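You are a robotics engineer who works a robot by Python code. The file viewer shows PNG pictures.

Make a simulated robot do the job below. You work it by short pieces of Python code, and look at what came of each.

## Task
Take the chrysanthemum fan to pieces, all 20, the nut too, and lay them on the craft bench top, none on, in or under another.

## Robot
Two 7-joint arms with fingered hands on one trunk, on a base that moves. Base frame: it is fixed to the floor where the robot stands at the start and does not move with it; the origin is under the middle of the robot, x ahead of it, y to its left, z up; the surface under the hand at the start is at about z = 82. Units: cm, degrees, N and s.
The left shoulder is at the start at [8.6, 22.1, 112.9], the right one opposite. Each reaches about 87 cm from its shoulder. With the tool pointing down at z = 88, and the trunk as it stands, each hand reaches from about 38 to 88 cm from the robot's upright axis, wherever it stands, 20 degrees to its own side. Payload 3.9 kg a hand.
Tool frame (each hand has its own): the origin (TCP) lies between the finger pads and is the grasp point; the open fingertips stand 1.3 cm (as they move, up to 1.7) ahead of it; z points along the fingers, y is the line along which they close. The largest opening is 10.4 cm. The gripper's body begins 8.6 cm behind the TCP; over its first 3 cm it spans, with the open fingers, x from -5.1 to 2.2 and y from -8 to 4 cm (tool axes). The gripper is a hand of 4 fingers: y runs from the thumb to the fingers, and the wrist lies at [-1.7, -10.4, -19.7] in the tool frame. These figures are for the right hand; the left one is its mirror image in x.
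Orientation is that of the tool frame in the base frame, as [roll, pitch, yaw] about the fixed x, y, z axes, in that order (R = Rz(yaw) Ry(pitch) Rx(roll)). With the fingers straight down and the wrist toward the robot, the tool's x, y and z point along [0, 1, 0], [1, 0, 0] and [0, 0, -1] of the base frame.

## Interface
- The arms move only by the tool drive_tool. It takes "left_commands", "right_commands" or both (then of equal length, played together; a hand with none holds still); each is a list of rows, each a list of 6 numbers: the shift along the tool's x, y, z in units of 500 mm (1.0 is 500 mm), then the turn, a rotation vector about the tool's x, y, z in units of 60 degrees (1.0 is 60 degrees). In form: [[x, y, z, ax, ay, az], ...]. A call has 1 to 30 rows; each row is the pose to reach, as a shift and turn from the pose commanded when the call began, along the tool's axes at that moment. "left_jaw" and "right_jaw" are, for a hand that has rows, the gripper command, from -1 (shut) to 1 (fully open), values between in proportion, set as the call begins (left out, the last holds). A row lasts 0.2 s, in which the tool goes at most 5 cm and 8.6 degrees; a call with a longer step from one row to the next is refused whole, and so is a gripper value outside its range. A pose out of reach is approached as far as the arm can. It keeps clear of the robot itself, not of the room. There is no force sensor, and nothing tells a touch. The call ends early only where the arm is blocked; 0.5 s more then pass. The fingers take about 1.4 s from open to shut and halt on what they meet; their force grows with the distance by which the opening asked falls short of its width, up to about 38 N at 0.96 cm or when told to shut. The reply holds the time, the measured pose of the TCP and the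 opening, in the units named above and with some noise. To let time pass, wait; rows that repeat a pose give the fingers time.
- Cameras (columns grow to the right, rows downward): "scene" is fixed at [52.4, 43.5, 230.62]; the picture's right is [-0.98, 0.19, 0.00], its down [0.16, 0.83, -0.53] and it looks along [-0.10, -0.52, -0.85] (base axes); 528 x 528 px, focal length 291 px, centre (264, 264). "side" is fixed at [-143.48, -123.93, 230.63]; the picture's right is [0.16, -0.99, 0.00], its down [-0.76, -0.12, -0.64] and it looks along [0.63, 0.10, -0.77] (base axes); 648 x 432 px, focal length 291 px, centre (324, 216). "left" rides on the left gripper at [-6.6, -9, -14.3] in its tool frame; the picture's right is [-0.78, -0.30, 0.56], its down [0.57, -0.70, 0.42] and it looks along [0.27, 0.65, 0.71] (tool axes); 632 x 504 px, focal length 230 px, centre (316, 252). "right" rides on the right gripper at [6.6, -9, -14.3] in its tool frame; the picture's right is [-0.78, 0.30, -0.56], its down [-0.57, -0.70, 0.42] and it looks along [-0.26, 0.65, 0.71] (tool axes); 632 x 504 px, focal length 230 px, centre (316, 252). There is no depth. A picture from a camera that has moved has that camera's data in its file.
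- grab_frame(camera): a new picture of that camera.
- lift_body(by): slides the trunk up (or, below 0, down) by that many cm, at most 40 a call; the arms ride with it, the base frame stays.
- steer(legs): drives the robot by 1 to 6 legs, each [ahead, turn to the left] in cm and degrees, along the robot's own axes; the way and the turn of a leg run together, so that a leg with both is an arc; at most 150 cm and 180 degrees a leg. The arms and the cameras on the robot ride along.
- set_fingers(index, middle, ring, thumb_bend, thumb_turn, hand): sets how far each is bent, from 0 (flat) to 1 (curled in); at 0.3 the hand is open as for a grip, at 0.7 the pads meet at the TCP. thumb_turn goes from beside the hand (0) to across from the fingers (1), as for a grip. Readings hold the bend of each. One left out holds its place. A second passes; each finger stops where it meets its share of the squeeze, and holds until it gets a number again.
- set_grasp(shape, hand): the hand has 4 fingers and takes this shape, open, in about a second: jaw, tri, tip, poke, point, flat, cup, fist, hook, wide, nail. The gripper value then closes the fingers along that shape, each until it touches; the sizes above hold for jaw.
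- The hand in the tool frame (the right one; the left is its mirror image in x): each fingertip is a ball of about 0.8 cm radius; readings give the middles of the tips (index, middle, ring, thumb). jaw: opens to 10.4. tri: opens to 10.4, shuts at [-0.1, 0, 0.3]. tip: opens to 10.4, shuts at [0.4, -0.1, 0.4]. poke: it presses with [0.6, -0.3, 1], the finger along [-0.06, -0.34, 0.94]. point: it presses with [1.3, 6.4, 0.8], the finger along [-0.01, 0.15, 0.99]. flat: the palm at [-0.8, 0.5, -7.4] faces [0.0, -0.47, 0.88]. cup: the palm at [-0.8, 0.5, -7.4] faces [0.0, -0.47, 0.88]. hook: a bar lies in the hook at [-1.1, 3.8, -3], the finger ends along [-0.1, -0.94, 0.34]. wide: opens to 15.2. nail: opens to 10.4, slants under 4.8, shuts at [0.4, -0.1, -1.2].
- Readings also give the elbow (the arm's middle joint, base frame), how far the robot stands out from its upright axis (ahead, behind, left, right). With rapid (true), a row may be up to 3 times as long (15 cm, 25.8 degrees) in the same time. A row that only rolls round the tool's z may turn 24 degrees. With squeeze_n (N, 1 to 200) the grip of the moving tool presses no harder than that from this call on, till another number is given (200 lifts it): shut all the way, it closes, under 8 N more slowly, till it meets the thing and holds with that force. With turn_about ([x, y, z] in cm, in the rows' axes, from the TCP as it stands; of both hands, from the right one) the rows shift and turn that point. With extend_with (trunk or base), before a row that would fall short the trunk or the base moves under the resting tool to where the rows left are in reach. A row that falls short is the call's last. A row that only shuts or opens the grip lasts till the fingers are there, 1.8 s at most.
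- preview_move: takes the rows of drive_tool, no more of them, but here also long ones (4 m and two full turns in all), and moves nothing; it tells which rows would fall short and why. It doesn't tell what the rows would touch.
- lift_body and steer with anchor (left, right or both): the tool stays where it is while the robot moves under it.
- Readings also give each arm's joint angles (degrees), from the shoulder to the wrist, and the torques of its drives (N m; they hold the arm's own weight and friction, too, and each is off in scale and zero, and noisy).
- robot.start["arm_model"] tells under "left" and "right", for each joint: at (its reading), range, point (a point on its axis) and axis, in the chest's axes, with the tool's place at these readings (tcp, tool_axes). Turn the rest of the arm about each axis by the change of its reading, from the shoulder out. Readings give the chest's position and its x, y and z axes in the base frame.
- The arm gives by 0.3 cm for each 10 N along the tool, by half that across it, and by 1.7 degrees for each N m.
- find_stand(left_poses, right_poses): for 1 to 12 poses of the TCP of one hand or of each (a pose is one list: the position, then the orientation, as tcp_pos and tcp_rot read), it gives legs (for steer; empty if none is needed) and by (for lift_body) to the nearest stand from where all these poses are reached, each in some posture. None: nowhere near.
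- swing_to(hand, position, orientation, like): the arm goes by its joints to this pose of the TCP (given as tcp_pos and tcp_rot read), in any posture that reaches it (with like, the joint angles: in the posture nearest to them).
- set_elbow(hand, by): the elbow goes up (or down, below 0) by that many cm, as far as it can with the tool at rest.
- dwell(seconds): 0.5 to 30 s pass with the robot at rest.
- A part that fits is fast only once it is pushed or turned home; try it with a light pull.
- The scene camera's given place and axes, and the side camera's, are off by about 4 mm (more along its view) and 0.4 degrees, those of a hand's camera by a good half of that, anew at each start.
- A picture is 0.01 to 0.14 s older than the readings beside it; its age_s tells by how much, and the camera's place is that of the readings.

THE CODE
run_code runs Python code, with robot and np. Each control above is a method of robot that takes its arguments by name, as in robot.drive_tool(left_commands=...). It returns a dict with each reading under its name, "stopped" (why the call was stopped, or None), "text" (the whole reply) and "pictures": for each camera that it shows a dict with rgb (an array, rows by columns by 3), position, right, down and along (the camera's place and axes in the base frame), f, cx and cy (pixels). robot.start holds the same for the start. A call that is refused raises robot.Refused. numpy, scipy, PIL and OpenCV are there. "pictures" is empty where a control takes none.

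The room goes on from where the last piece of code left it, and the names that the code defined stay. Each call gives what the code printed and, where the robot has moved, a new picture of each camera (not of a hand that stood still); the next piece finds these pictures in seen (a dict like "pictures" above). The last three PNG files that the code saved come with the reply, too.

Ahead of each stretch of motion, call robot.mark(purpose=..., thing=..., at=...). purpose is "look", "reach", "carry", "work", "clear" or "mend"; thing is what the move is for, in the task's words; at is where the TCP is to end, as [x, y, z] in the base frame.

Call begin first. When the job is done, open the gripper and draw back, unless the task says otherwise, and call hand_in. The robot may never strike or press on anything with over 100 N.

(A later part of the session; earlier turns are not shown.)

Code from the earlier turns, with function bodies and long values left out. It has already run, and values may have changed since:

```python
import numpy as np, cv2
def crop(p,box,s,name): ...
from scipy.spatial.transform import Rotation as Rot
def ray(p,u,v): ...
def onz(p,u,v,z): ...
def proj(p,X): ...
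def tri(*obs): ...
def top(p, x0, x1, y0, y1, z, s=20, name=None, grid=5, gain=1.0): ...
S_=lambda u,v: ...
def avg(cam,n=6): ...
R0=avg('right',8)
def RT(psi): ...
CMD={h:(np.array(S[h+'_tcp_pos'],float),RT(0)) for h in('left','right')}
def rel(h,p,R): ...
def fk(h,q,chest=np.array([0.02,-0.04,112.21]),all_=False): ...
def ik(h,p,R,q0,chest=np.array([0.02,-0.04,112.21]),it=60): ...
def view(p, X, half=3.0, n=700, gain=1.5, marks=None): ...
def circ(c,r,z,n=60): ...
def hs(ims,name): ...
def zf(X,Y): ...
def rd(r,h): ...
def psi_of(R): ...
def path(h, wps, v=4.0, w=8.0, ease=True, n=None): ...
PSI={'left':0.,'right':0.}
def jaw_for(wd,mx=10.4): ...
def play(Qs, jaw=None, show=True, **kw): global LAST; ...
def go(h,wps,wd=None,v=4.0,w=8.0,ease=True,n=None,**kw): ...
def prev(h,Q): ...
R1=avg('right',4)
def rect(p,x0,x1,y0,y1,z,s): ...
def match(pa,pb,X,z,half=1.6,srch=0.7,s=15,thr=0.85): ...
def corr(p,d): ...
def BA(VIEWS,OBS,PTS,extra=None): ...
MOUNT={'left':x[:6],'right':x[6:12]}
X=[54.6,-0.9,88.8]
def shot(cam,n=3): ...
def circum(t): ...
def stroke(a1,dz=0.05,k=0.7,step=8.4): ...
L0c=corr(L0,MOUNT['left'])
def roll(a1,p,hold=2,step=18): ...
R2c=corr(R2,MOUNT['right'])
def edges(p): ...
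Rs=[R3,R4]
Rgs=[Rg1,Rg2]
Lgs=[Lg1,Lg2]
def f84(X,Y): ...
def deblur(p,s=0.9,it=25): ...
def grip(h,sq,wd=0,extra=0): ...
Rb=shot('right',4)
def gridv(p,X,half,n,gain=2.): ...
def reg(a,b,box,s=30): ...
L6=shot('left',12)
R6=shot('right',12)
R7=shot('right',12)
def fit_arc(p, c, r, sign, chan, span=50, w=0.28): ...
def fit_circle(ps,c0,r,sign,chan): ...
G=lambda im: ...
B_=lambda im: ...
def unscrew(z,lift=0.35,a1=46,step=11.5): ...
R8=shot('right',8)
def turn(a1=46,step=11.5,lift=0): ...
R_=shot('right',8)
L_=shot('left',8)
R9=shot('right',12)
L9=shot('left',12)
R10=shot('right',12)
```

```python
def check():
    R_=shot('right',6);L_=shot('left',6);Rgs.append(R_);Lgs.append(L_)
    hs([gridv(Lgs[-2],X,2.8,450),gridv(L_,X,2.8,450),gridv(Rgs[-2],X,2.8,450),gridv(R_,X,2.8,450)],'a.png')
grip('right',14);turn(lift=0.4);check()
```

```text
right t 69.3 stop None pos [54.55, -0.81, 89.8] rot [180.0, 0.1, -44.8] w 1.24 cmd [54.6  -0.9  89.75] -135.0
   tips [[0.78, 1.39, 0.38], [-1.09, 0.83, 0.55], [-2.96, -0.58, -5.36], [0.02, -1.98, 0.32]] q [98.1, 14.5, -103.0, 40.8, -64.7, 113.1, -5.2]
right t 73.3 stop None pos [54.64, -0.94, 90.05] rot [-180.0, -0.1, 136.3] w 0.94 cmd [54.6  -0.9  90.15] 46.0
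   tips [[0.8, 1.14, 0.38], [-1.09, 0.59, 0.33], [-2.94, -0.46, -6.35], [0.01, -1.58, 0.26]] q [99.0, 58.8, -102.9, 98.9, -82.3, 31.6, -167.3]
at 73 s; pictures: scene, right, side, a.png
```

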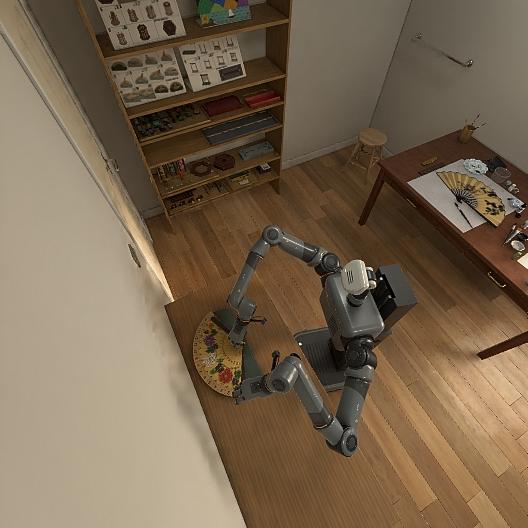

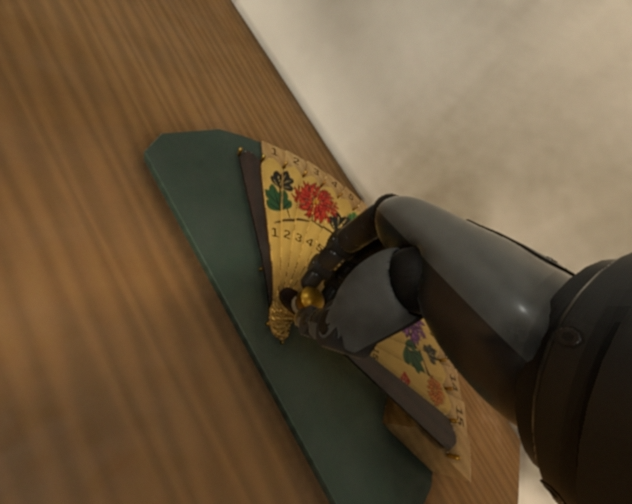

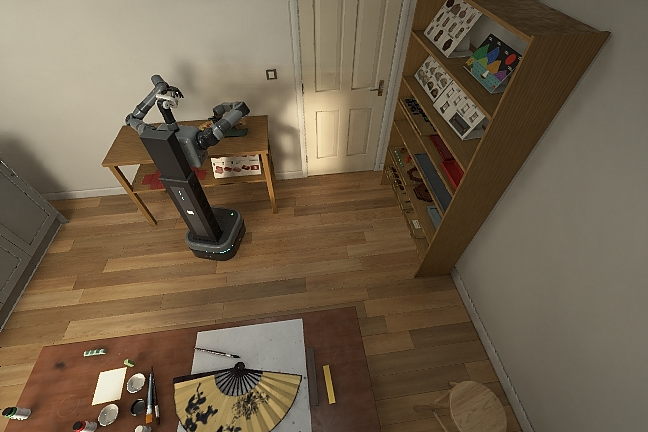

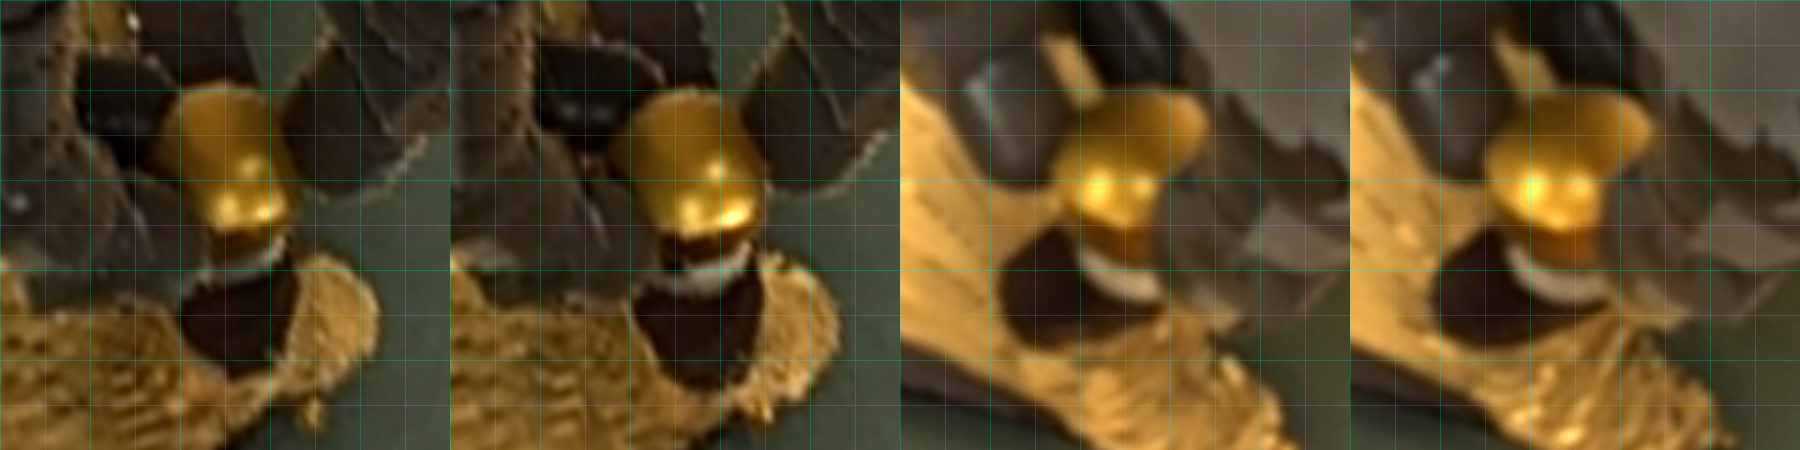

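```python
def again(z=89.85):
    play({'right':roll(-146,[54.6,-0.9,z],hold=2,step=21)},{'right':jaw_for(3.6)})
    Rs.append(shot('right',6))
    grip('right',14);turn(lift=0.4);check()
    hs([gridv(p,X,2.0,450) for p in (R8,Rs[-2],Rs[-1])],'b.png')
again()
```

```text
right t 76.3 stop None pos [54.47, -0.79, 89.81] rot [180.0, -0.2, -56.2] w 3.66 cmd [54.6  -0.9  89.85] -146.0
   tips [[0.89, 2.64, 0.38], [-1.12, 2.57, 0.4], [-3.03, -0.72, -5.41], [-0.05, -2.63, 0.3]] q [95.9, 14.4, -100.7, 37.0, -61.8, 114.4, 3.9]
right t 78.0 stop None pos [54.57, -0.91, 89.87] rot [179.9, -0.1, -55.9] w 1.2 cmd [54.6  -0.9  89.85] -146.0
   tips [[0.73, 1.37, 0.45], [-1.08, 0.87, 0.41], [-3.03, -0.82, -5.87], [0.0, -1.62, 0.26]] q [95.9, 14.4, -100.8, 37.1, -62.0, 114.3, 3.6]
right t 82.2 stop None pos [54.58, -0.88, 90.24] rot [-180.0, 0.2, 136.1] w 1.11 cmd [54.6  -0.9  90.25] 46.0
   tips [[0.73, 1.37, 0.45], [-1.08, 0.87, 0.41], [-3.05, -0.39, -6.47], [-0.2, -1.49, 0.16]] q [99.3, 58.8, -102.7, 99.0, -82.9, 32.0, -166.4]
at 82 s; pictures: scene, side, a.png, b.png
```

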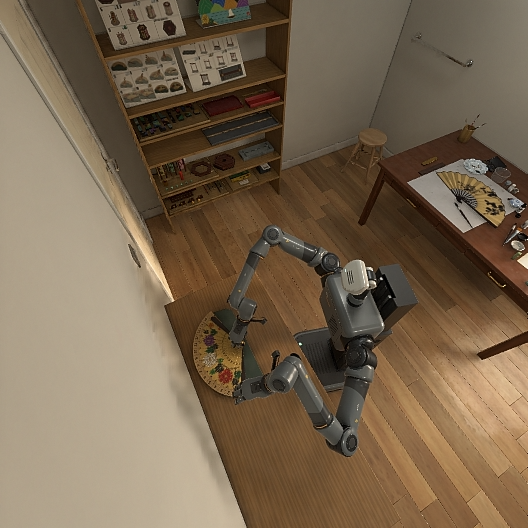

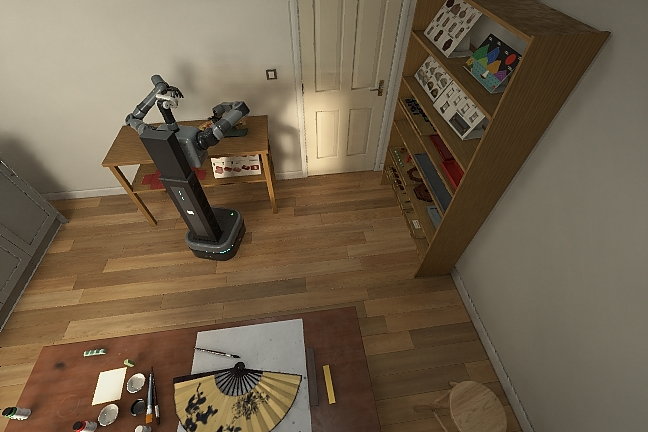

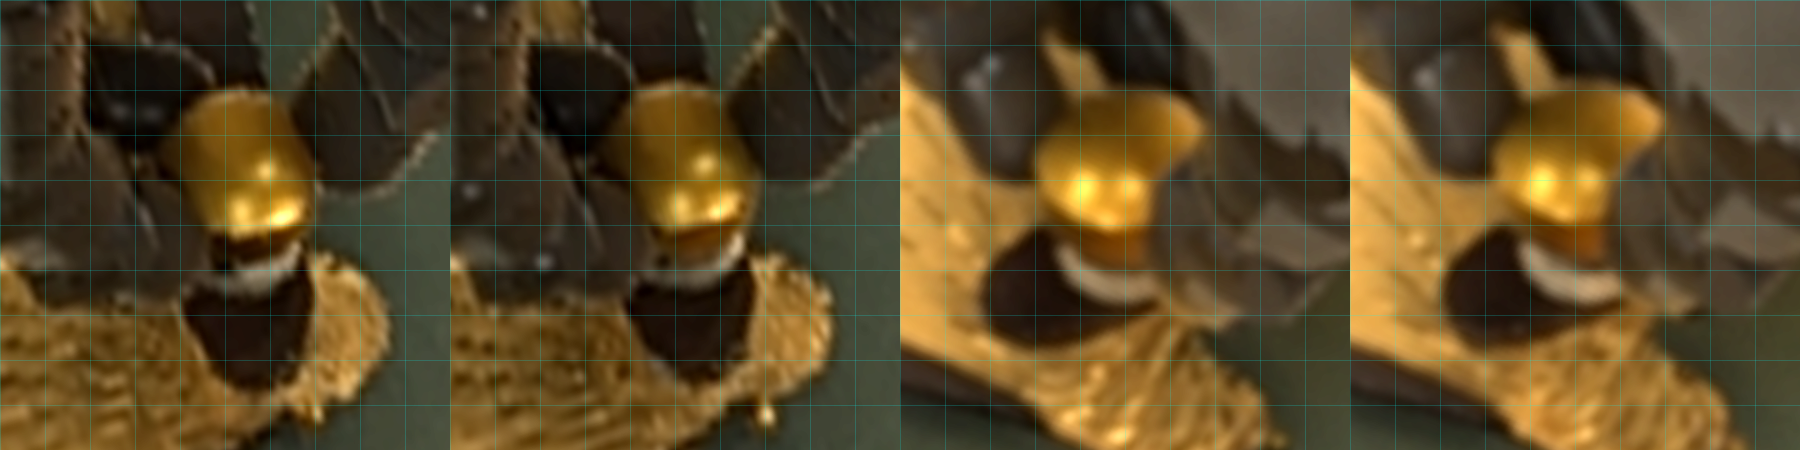

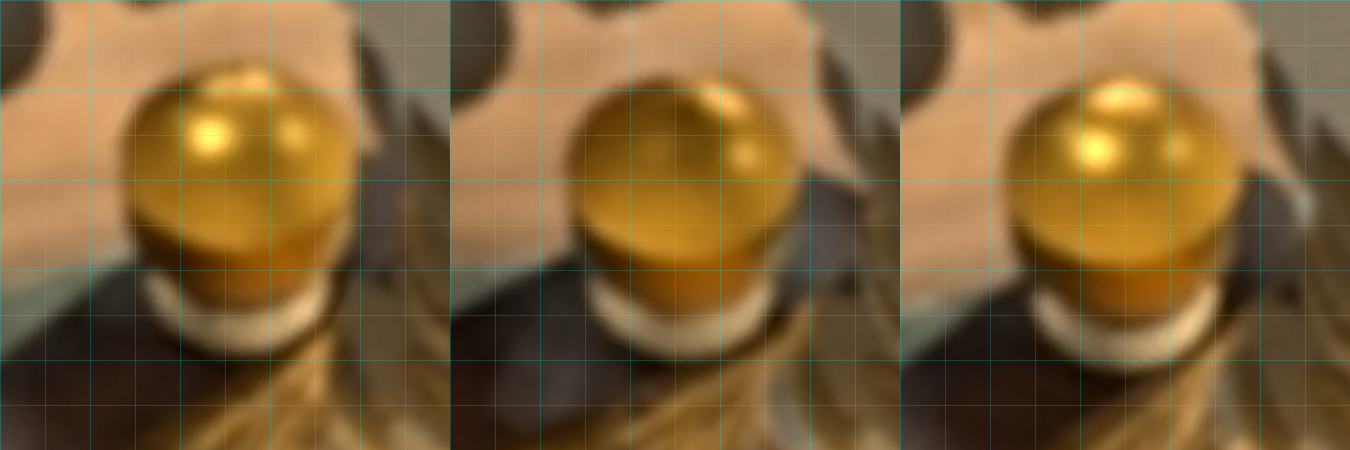

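```python
again(89.9)
```

```text
right t 85.4 stop None pos [54.57, -0.85, 89.98] rot [-180.0, -0.1, -56.1] w 3.67 cmd [54.6 -0.9 89.9] -146.0
   tips [[0.87, 2.63, 0.36], [-1.08, 2.51, 0.43], [-3.06, -0.61, -5.36], [-0.03, -2.72, 0.13]] q [97.7, 14.6, -103.9, 37.7, -58.3, 113.8, 3.4]
right t 86.9 stop None pos [54.59, -0.9, 89.95] rot [179.9, -0.1, -55.9] w 1.32 cmd [54.6 -0.9 89.9] -146.0
   tips [[0.79, 1.26, 0.38], [-1.12, 0.89, 0.28], [-3.05, -0.66, -5.56], [0.0, -1.76, 0.2]] q [97.8, 14.7, -103.9, 37.9, -58.4, 113.7, 3.3]
right t 91.2 stop None pos [54.55, -0.9, 90.35] rot [180.0, 0.1, 136.0] w 1.09 cmd [54.6 -0.9 90.3] 46.0
   tips [[0.79, 1.26, 0.38], [-1.09, 0.79, 0.44], [-2.96, -0.55, -6.4], [0.02, -1.72, 0.24]] q [100.1, 59.1, -102.9, 99.2, -82.0, 32.2, -166.7]
at 91 s; pictures: scene, side, a.png, b.png
```

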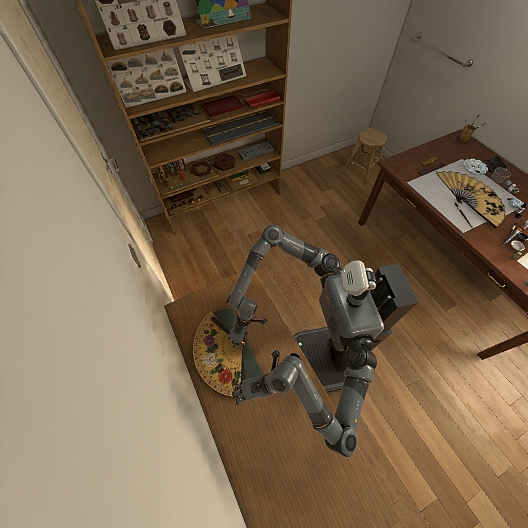

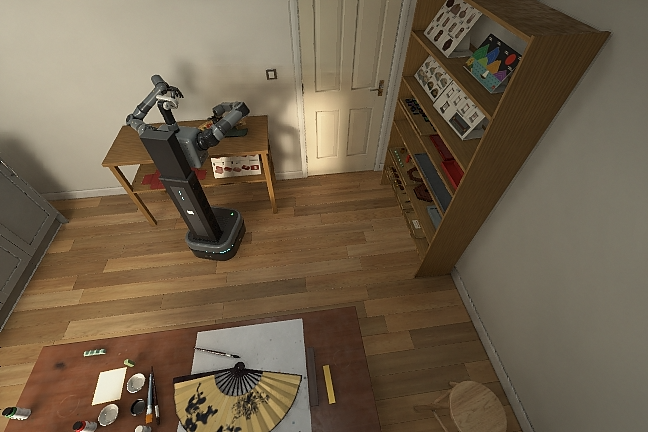

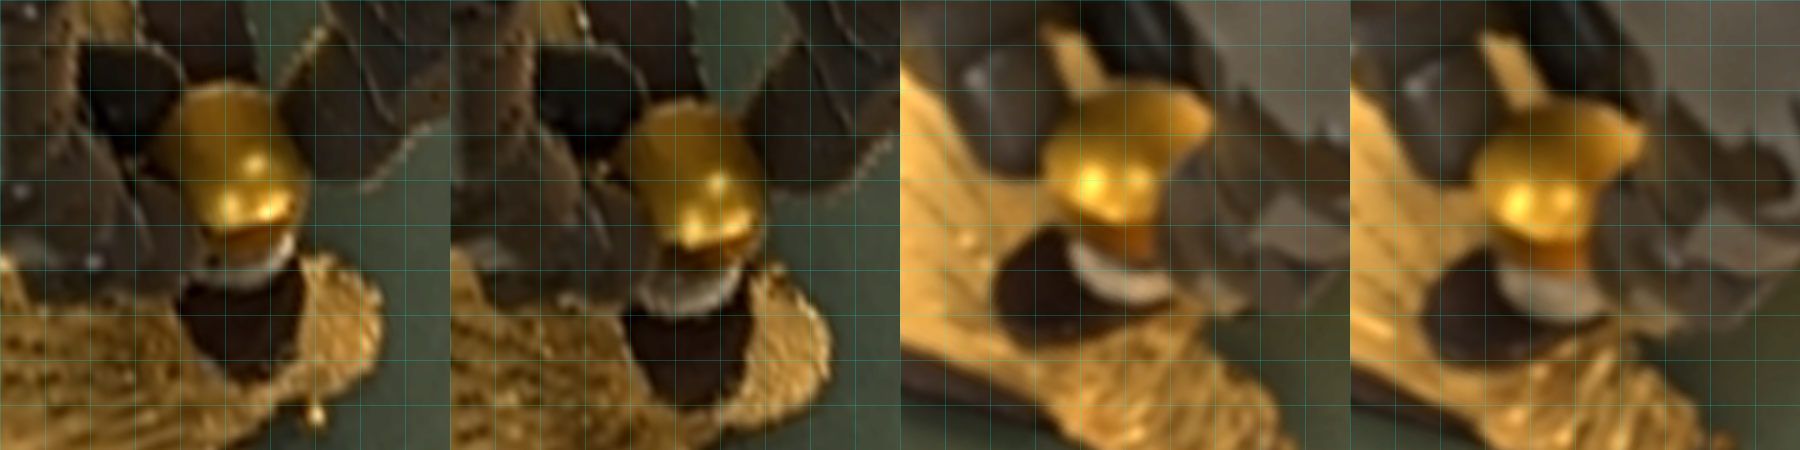

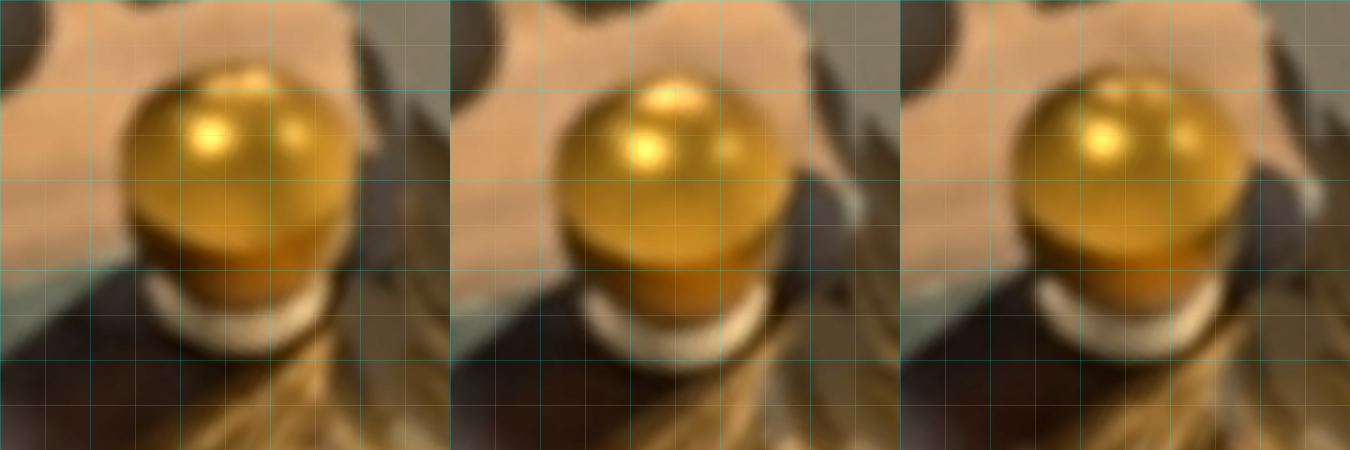

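```python
r=go('right',[(54.65,-0.95,90.7,46)],n=2);check()
```

```text
right t 91.9 stop None pos [54.62, -0.9, 90.6] rot [-179.9, 0.1, 135.9] w 1.09 cmd [54.65 -0.95 90.7 ] 46.0
   tips [[0.79, 1.26, 0.38], [-1.09, 0.79, 0.44], [-2.96, -0.55, -6.4], [0.02, -1.72, 0.24]] q [100.2, 59.4, -102.6, 99.3, -81.6, 32.7, -167.1]
at 92 s; pictures: scene, right, side, a.png
```

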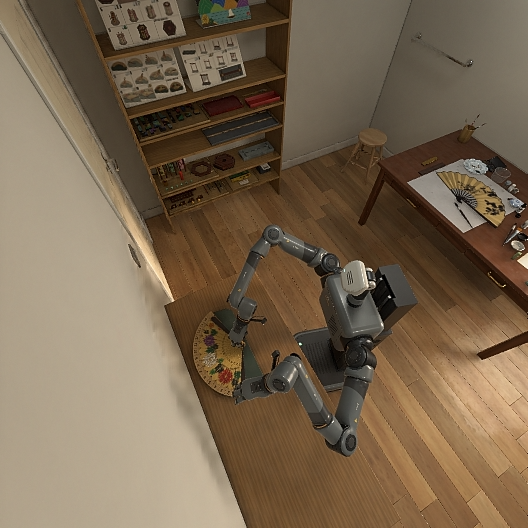

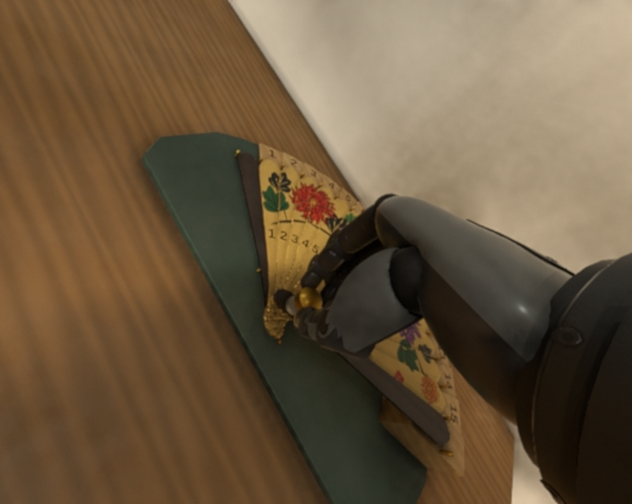

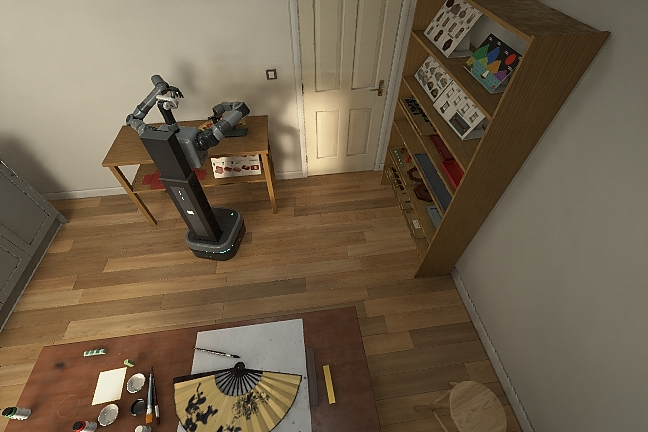

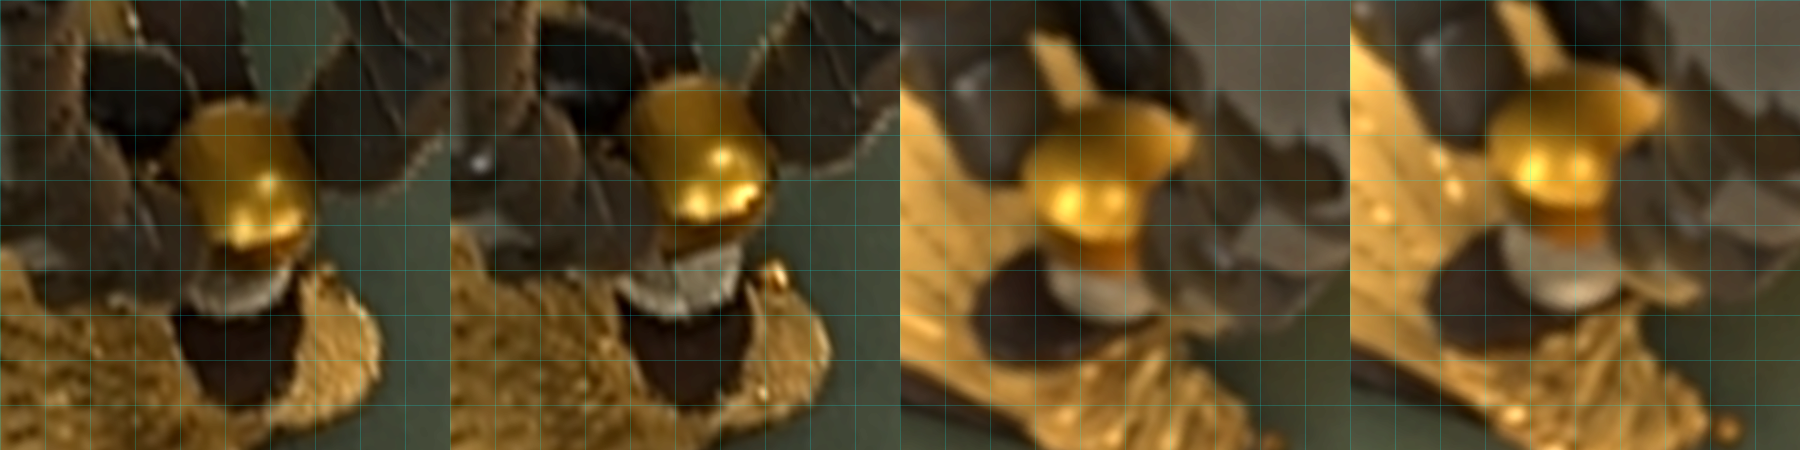

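```python
robot.mark(purpose='carry',thing='nut',at=[47.8,-12.6,83.4])
r=go('right',[(54.65,-0.95,93.2,46)],v=0.9)
Rn=shot('right',8);Ln=shot('left',8)
hs([gridv(Ln,[54.6,-0.9,89.5],4,700),gridv(Rn,[54.6,-0.9,89.5],4,700)],'a.png')
PHI=np.radians(17.0);EU=np.array([np.cos(PHI),np.sin(PHI)]);EV=np.array([-np.sin(PHI),np.cos(PHI)])
def uv2(u,v): return u*EU+v*EV
def btop(p,u0,u1,v0,v1,z,s=10,gain=1.6,grid=5,name=None):
    q=dict(p);Rz=Rot.from_rotvec([0,0,-PHI])
    for k in('position','right','down','along'):q[k]=Rz.apply(np.array(p[k],float))
    return top(q,u0,u1,v0,v1,z,s,name,grid,gain)
# bench height from the grain, by two views
def score(pa,pb,box,z):
    A=np.array(btop(pa,*box,z,8,1.0,0)).astype(np.float32).mean(2);B=np.array(btop(pb,*box,z,8,1.0,0)).astype(np.float32).mean(2)
    f=lambda I:(cv2.GaussianBlur(I,(0,0),1.5)/cv2.GaussianBlur(I,(0,0),12)-1)[10:-10,10:-10].ravel()
    return np.corrcoef(f(A),f(B))[0,1]
for nm,pa,pb,box in[('R9/R10',R9,R10,(36,45,-14,-2)),('L0/R10',L0c,R10,(39,46,-8,6)),('L0/R9',L0c,R9,(42,60,10,25)),('R0/R2',corr(R0,MOUNT['right']),R2c,(36,45,-40,-25)),('R0/Rb',corr(R0,MOUNT['right']),Rb,(36,45,-34,-18))]:
    zs=np.arange(81,83.01,.05);sc=[score(pa,pb,box,z) for z in zs];print(nm,zs[np.nanargmax(sc)].round(2),round(np.nanmax(sc),2))
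a=btop(R2c,20,85,-65,10,82,12);b=btop(Rn,20,85,0,75,82,12)
hs([b,a],'b.png')
```

```text
right t 92.9 stop None pos [54.6, -1.01, 93.37] rot [180.0, 0.0, 136.0] w 1.09 cmd [54.65 -0.95 93.2 ] 46.0
   tips [[0.79, 1.26, 0.38], [-1.09, 0.79, 0.44], [-2.96, -0.55, -6.4], [0.02, -1.72, 0.24]] q [101.6, 61.0, -100.7, 99.8, -79.3, 35.5, -168.4]
R9/R10 81.85 0.0
L0/R10 82.45 -0.02
L0/R9 83.0 -0.19
R0/R2 82.25 0.93
R0/Rb 81.0 0.17
at 93 s; pictures: scene, right, side, a.png, b.png
```

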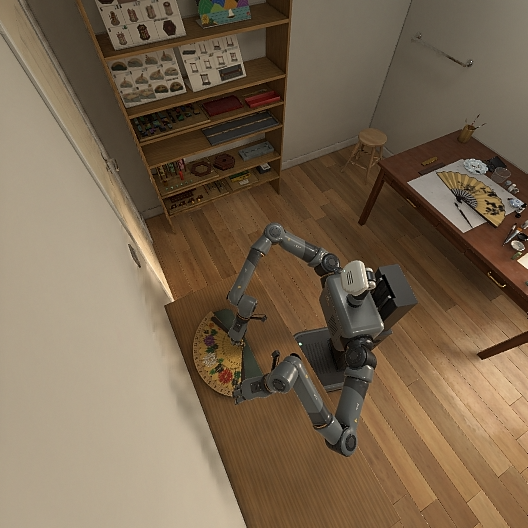

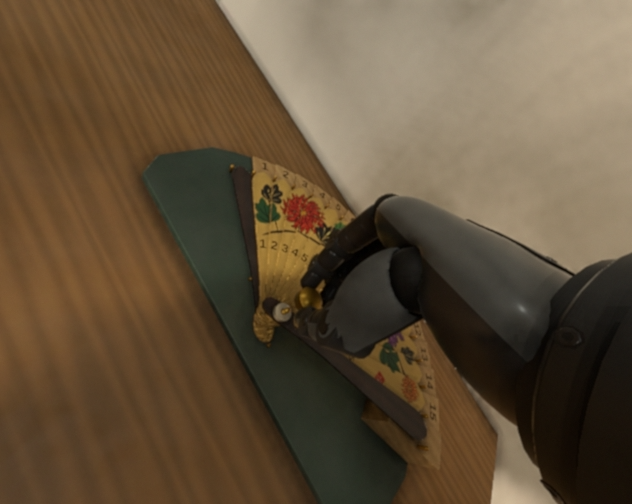

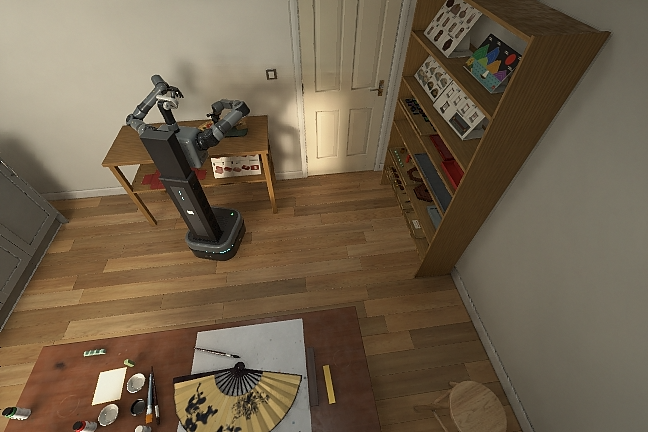

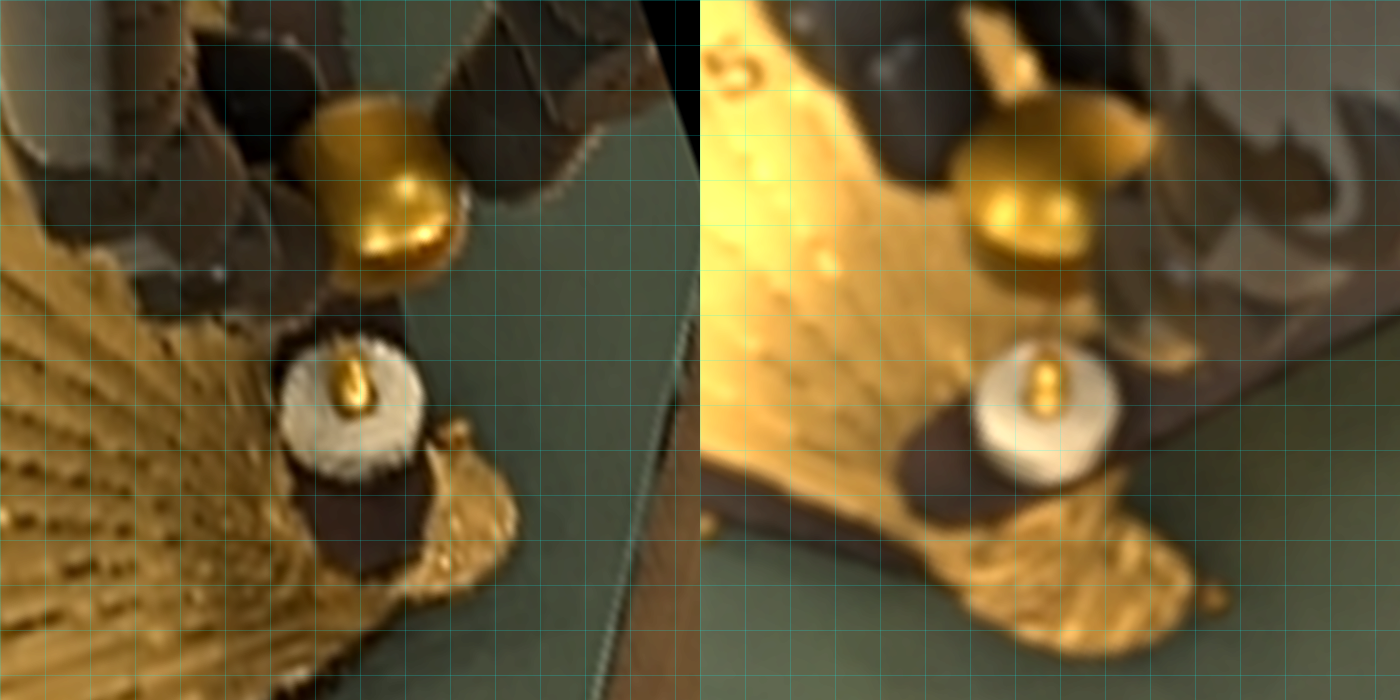

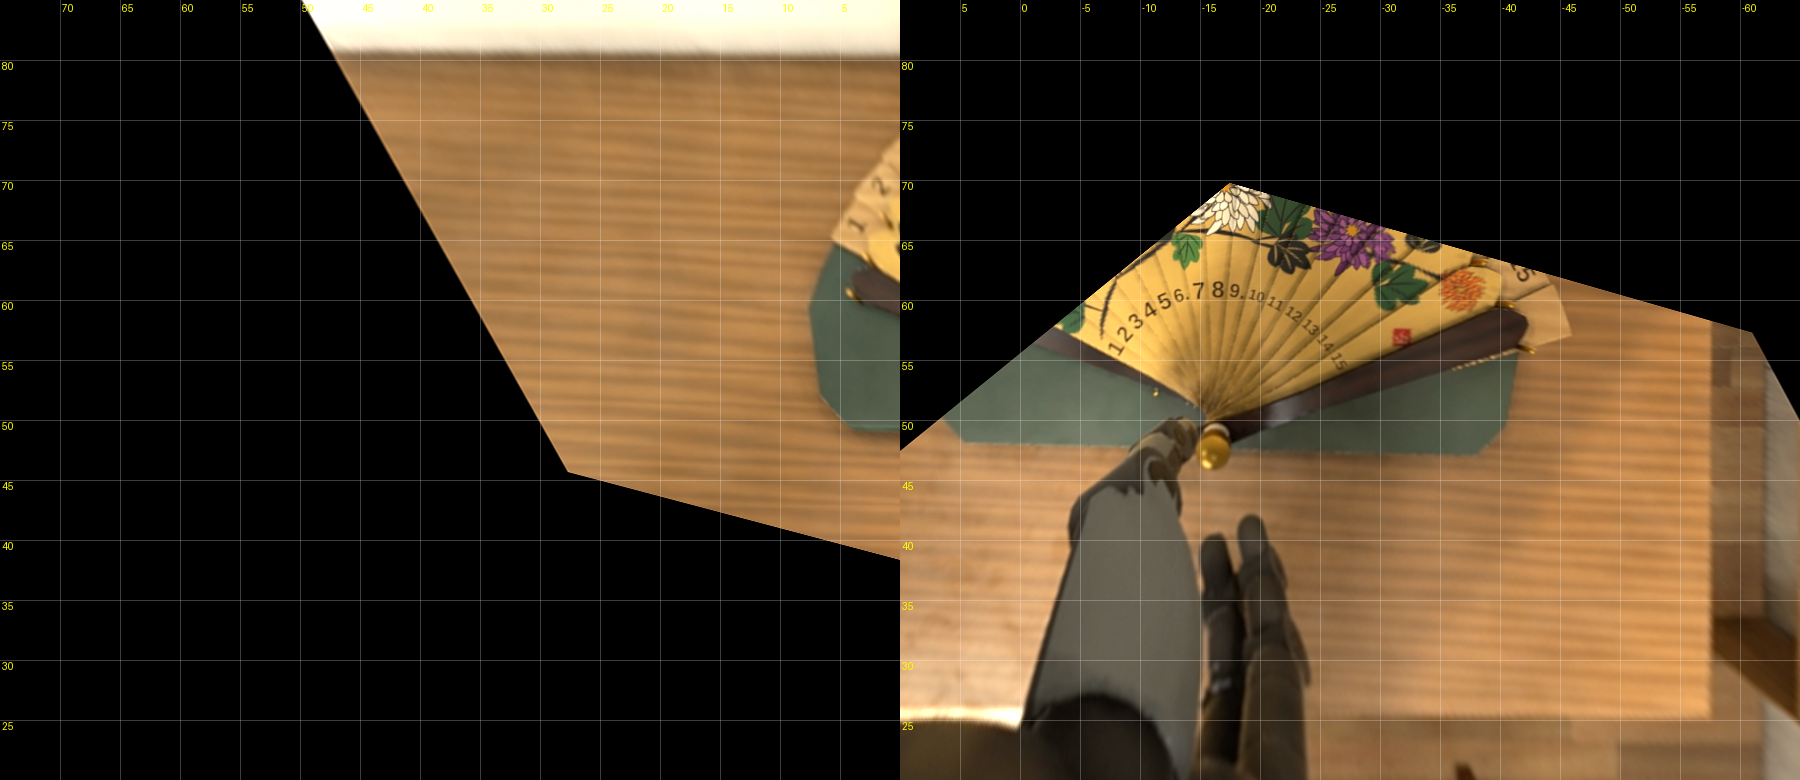

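```python
R0c=corr(R0,MOUNT['right']);R1c=corr(R1,MOUNT['right'])
for nm,pa,pb,box in[('R0/R10',R0c,R10,(34,45,-40,-30)),('R0/R7',R0c,R7,(34,45,-40,-30)),('R0/R8',R0c,R8,(34,45,-42,-32)),('R0/R2',R0c,R2c,(34,45,-40,-30)),('L0/R9',L0c,R9,(52,72,10,24)),('L0/Rn',L0c,Rn,(52,72,10,24)),('L0/R2',L0c,R2c,(35,45,-2,7)),('Rn/R10',Rn,R10,(40,47,-6,2))]:
    zs=np.arange(81,83.01,.05);sc=[score(pa,pb,box,z) for z in zs];print(nm,zs[np.nanargmax(sc)].round(2),round(np.nanmax(sc),2))
```

```text
R0/R10 82.4 0.95
R0/R7 82.35 0.95
R0/R8 82.45 0.97
R0/R2 82.25 0.96
L0/R9 82.3 0.21
L0/Rn 82.4 0.21
L0/R2 82.1 0.31
Rn/R10 82.5 0.74
at 93 s; pictures: none, as the robot has not moved
```

```python
ZT=82.35
pn=uv2(42,-25)
robot.mark(purpose='carry',thing='nut',at=[float(pn[0]),float(pn[1]),ZT+1.45])
Q=path('right',[(51.5,-6,92.5,25),(pn[0]+.3,pn[1]+.4,87,3),(pn[0],pn[1],ZT+1.5,0,1.3)])
print(prev('right',Q))
r=play({'right':Q})
Rp=shot('right',4);Lp=shot('left',4)
hs([gridv(Rp,[pn[0],pn[1],83],4,700),gridv(Lp,[54.6,-0.9,88],4,700)],'a.png')
```

```text
every row is in reach
right fingertips at the last pose, as now bent (base frame): [[48.6, -10.8, 83.4], [48.2, -12.7, 83.4], [47.0, -14.6, 90.2], [45.7, -11.6, 83.6]]
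right t 95.6 stop None pos [47.45, -11.54, 83.87] rot [180.0, 0.0, 90.0] w 1.1 cmd [ 47.47 -11.63  83.85] -0.0
   tips [[0.79, 1.26, 0.38], [-1.05, 0.93, 0.22], [-2.96, -0.55, -6.4], [0.02, -1.72, 0.24]] q [106.4, 66.3, -113.5, 124.8, -126.1, 54.2, -83.6]
at 96 s; pictures: scene, right, side, a.png
```

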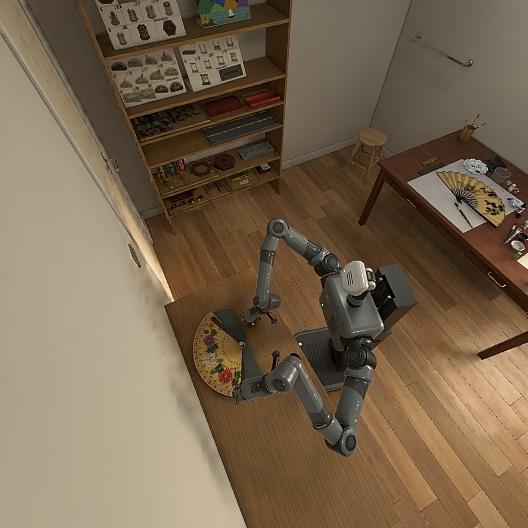

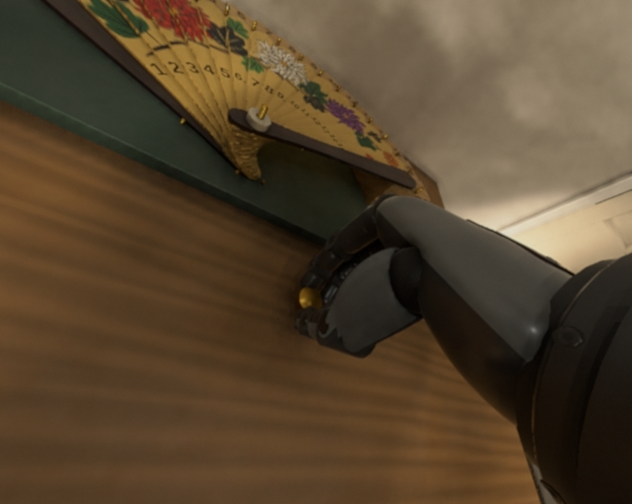

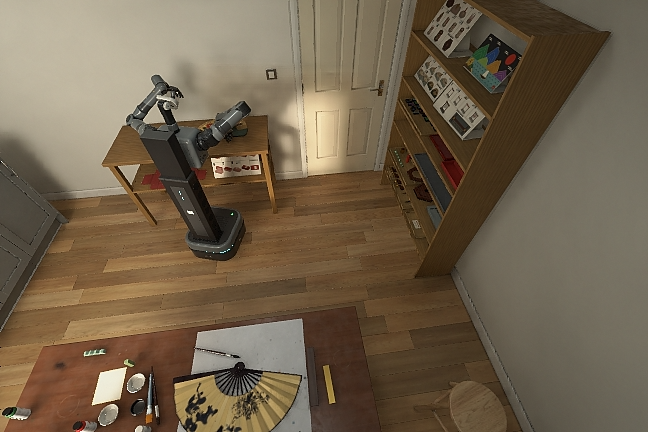

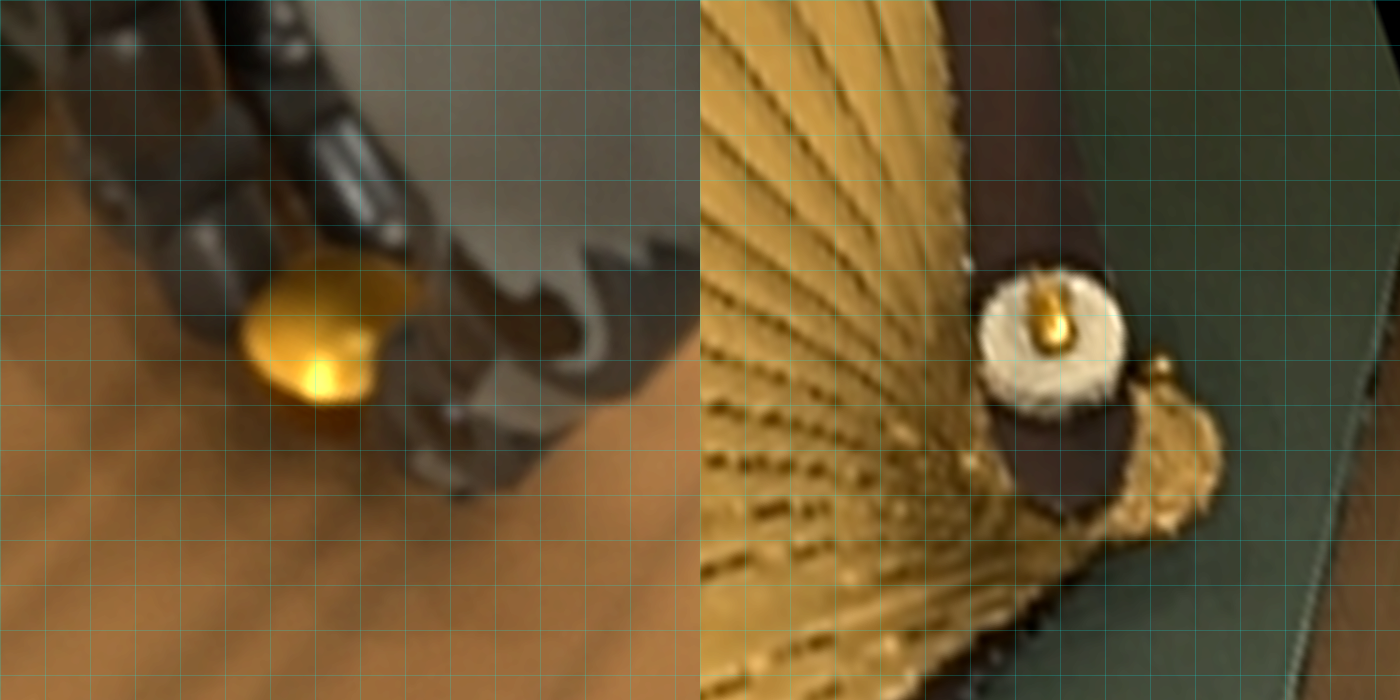

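```python
r=go('right',[(pn[0],pn[1],ZT+1.3,0)],n=1)
robot.mark(purpose='clear',thing='nut',at=[49.5,-8.5,91.5])
Q=np.vstack([[np.r_[CMD['right'][0],0]]*3,path('right',[(pn[0],pn[1],87,-3,2.0),(50,-8,92.5,-22)])])
r=play({'right':Q},{'right':jaw_for(3.6)})
robot.mark(purpose='reach',thing='washer',at=[54.6,-0.9,88])
r=robot.set_grasp(shape='nail',hand='right');LAST=r;rd(r,'right')
Rq=shot('right',6)
W=[54.6,-0.9,88.3]
hs([gridv(Rp,W,3,600),gridv(Rq,W,3,600),gridv(Rq,[pn[0],pn[1],83],3,600)],'a.png')
```

```text
right t 96.1 stop None pos [47.46, -11.64, 83.61] rot [-179.9, 0.0, 90.0] w 1.1 cmd [ 47.47 -11.63  83.65] -0.0
   tips [[0.79, 1.26, 0.38], [-1.05, 0.93, 0.22], [-2.96, -0.55, -6.4], [0.02, -1.72, 0.24]] q [106.0, 66.0, -113.6, 124.5, -126.4, 54.1, -83.4]
right t 99.4 stop None pos [50.04, -7.91, 92.42] rot [-180.0, 0.0, 68.2] w 3.6 cmd [50.  -8.  92.5] -22.0
   tips [[0.81, 2.57, 0.42], [-1.07, 2.61, 0.47], [-2.98, -0.67, -5.46], [-0.03, -2.7, 0.27]] q [114.6, 57.6, -105.8, 115.1, -106.1, 72.4, -74.6]
right t 100.3 stop None pos [50.06, -7.9, 92.4] rot [-179.9, 0.1, 68.2] w 9.01 cmd [50.  -8.  92.5] -22.0
   tips [[1.21, 5.66, 0.31], [-1.18, -0.44, -4.29], [-2.98, -0.67, -5.46], [0.01, -5.86, 0.07]] q [114.6, 57.5, -105.8, 115.0, -106.0, 72.4, -74.7]
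at 102 s; pictures: scene, right, side, a.png
```

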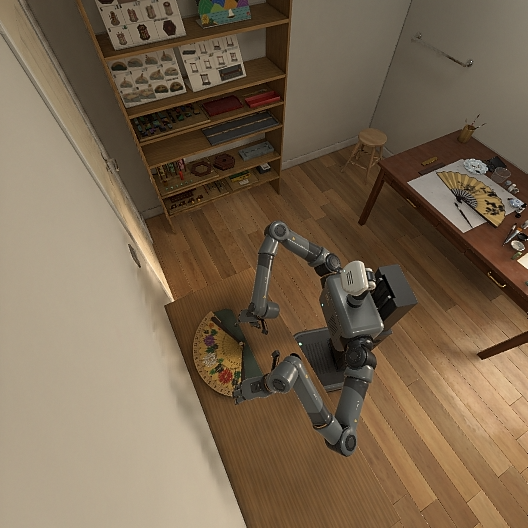

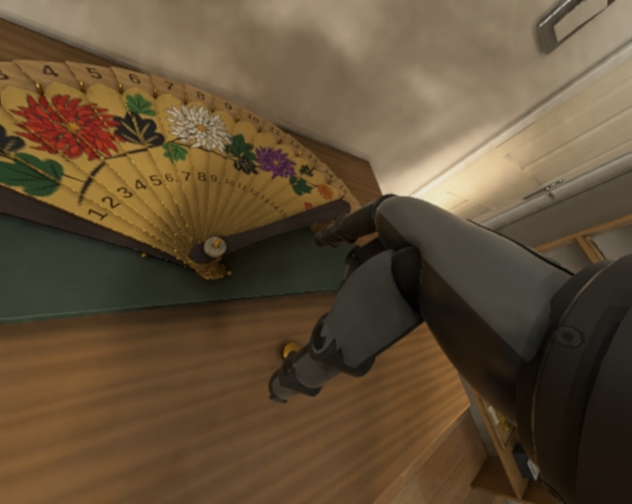

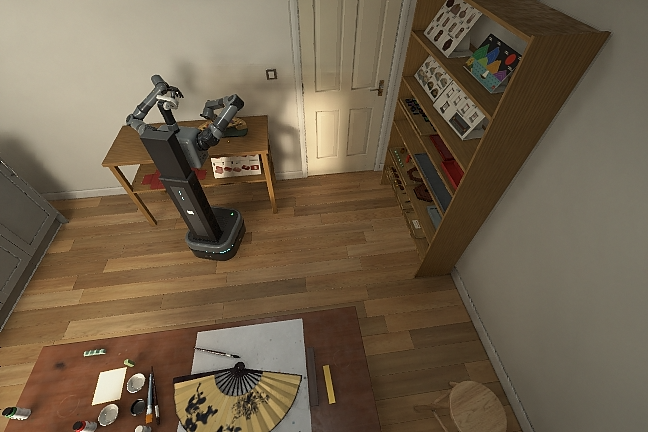

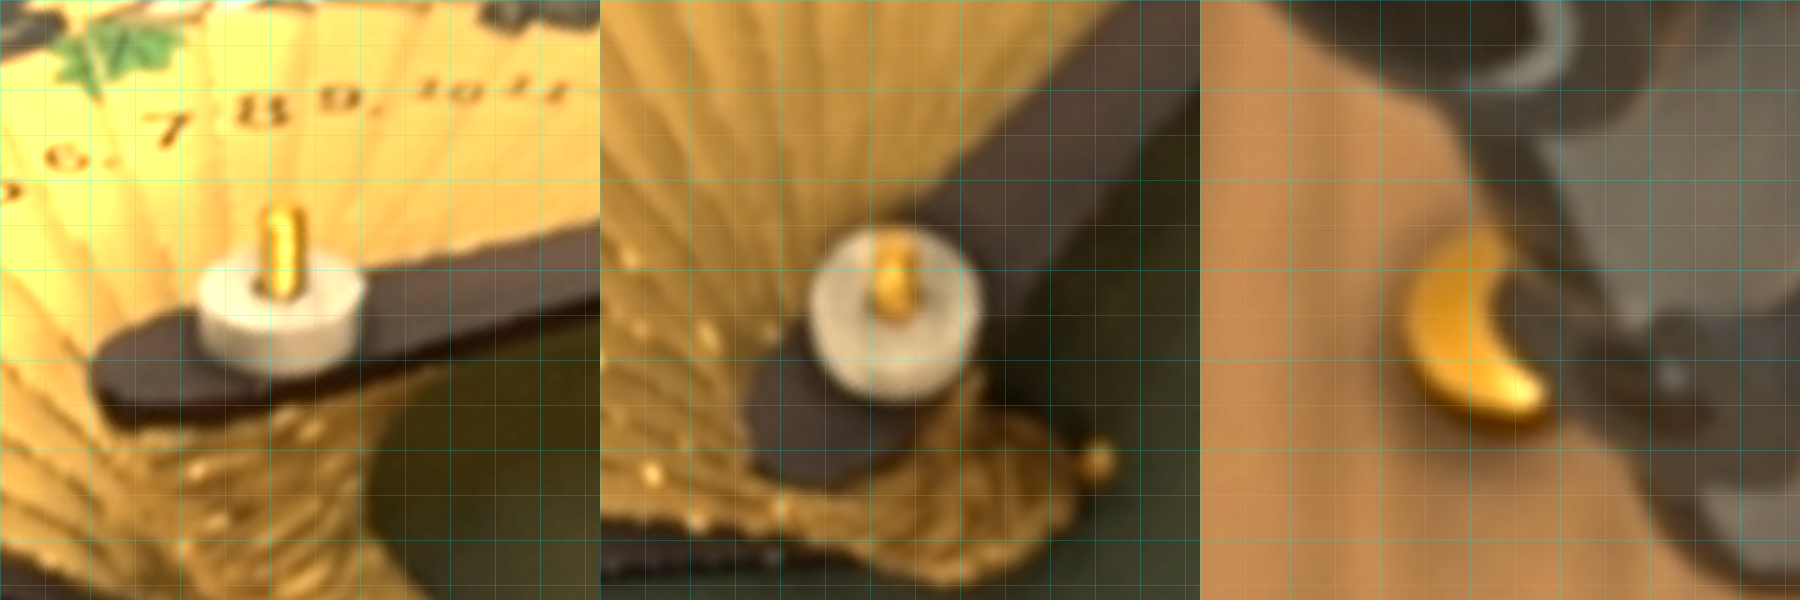

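```python
vp=view(Rp,W,3,600);vq=view(Rq,W,3,600);vl=view(Lp,[54.6,-0.9,88],4,700);vn=view(Rn,[54.6,-0.9,89.5],4,700)
print('washer top',tri((vp,281,290),(vq,297,305)),tri((vp,281,290),(vq,297,305),(vl,353,335),(vn,348,402)))
print('post top',tri((vp,283,212),(vq,296,252)))
print('wash bottom front', onz(vp,283,378,88.0), onz(vp,283,331,88.5))
print('guard tail', tri((vp,92,372),(vq,152,458)))
wc=tri((vp,281,290),(vq,297,305),(vl,353,335),(vn,348,402))[0]
def tipmid(h,r=None):
    t=np.array((r or LAST)[h+'_fingertips']);return (t[0]+t[3])/2,t[0]-t[3]
r=go('right',[(wc[0]-0.3,wc[1]-0.25,91.8,-52)],wd=2.7)
print(tipmid('right'))
Rw=shot('right',6);Lw=shot('left',6)
hs([gridv(Rw,[54.6,-0.9,89.5],4,700),gridv(Lw,[54.6,-0.9,89.5],5,700)],'a.png')
```

```text
washer top (array([54.4 , -0.79, 88.54]), [0.04, 0.04]) (array([54.49, -0.83, 88.48]), [0.09, 0.03, 0.05, 0.07])
post top (array([54.5 , -0.8 , 89.36]), [0.05, 0.05])
wash bottom front [53.62655774 -0.97736371 88.        ] [53.68027193 -0.96567987 88.5       ]
guard tail (array([53.39,  0.88, 87.93]), [0.01, 0.01])
right t 105.2 stop None pos [54.16, -1.07, 91.64] rot [-180.0, 0.4, 37.7] w 3.07 cmd [54.19 -1.08 91.8 ] -52.0
   tips [[0.96, 2.16, -1.1], [-1.16, -0.42, -4.51], [-2.98, -0.67, -5.46], [0.02, -2.31, -1.42]] q [111.0, 32.6, -102.3, 85.4, -94.2, 89.4, -56.3]
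(array([ 0.49 , -0.075, -1.26 ]), array([0.94, 4.47, 0.32]))
at 105 s; pictures: scene, right, side, a.png
```

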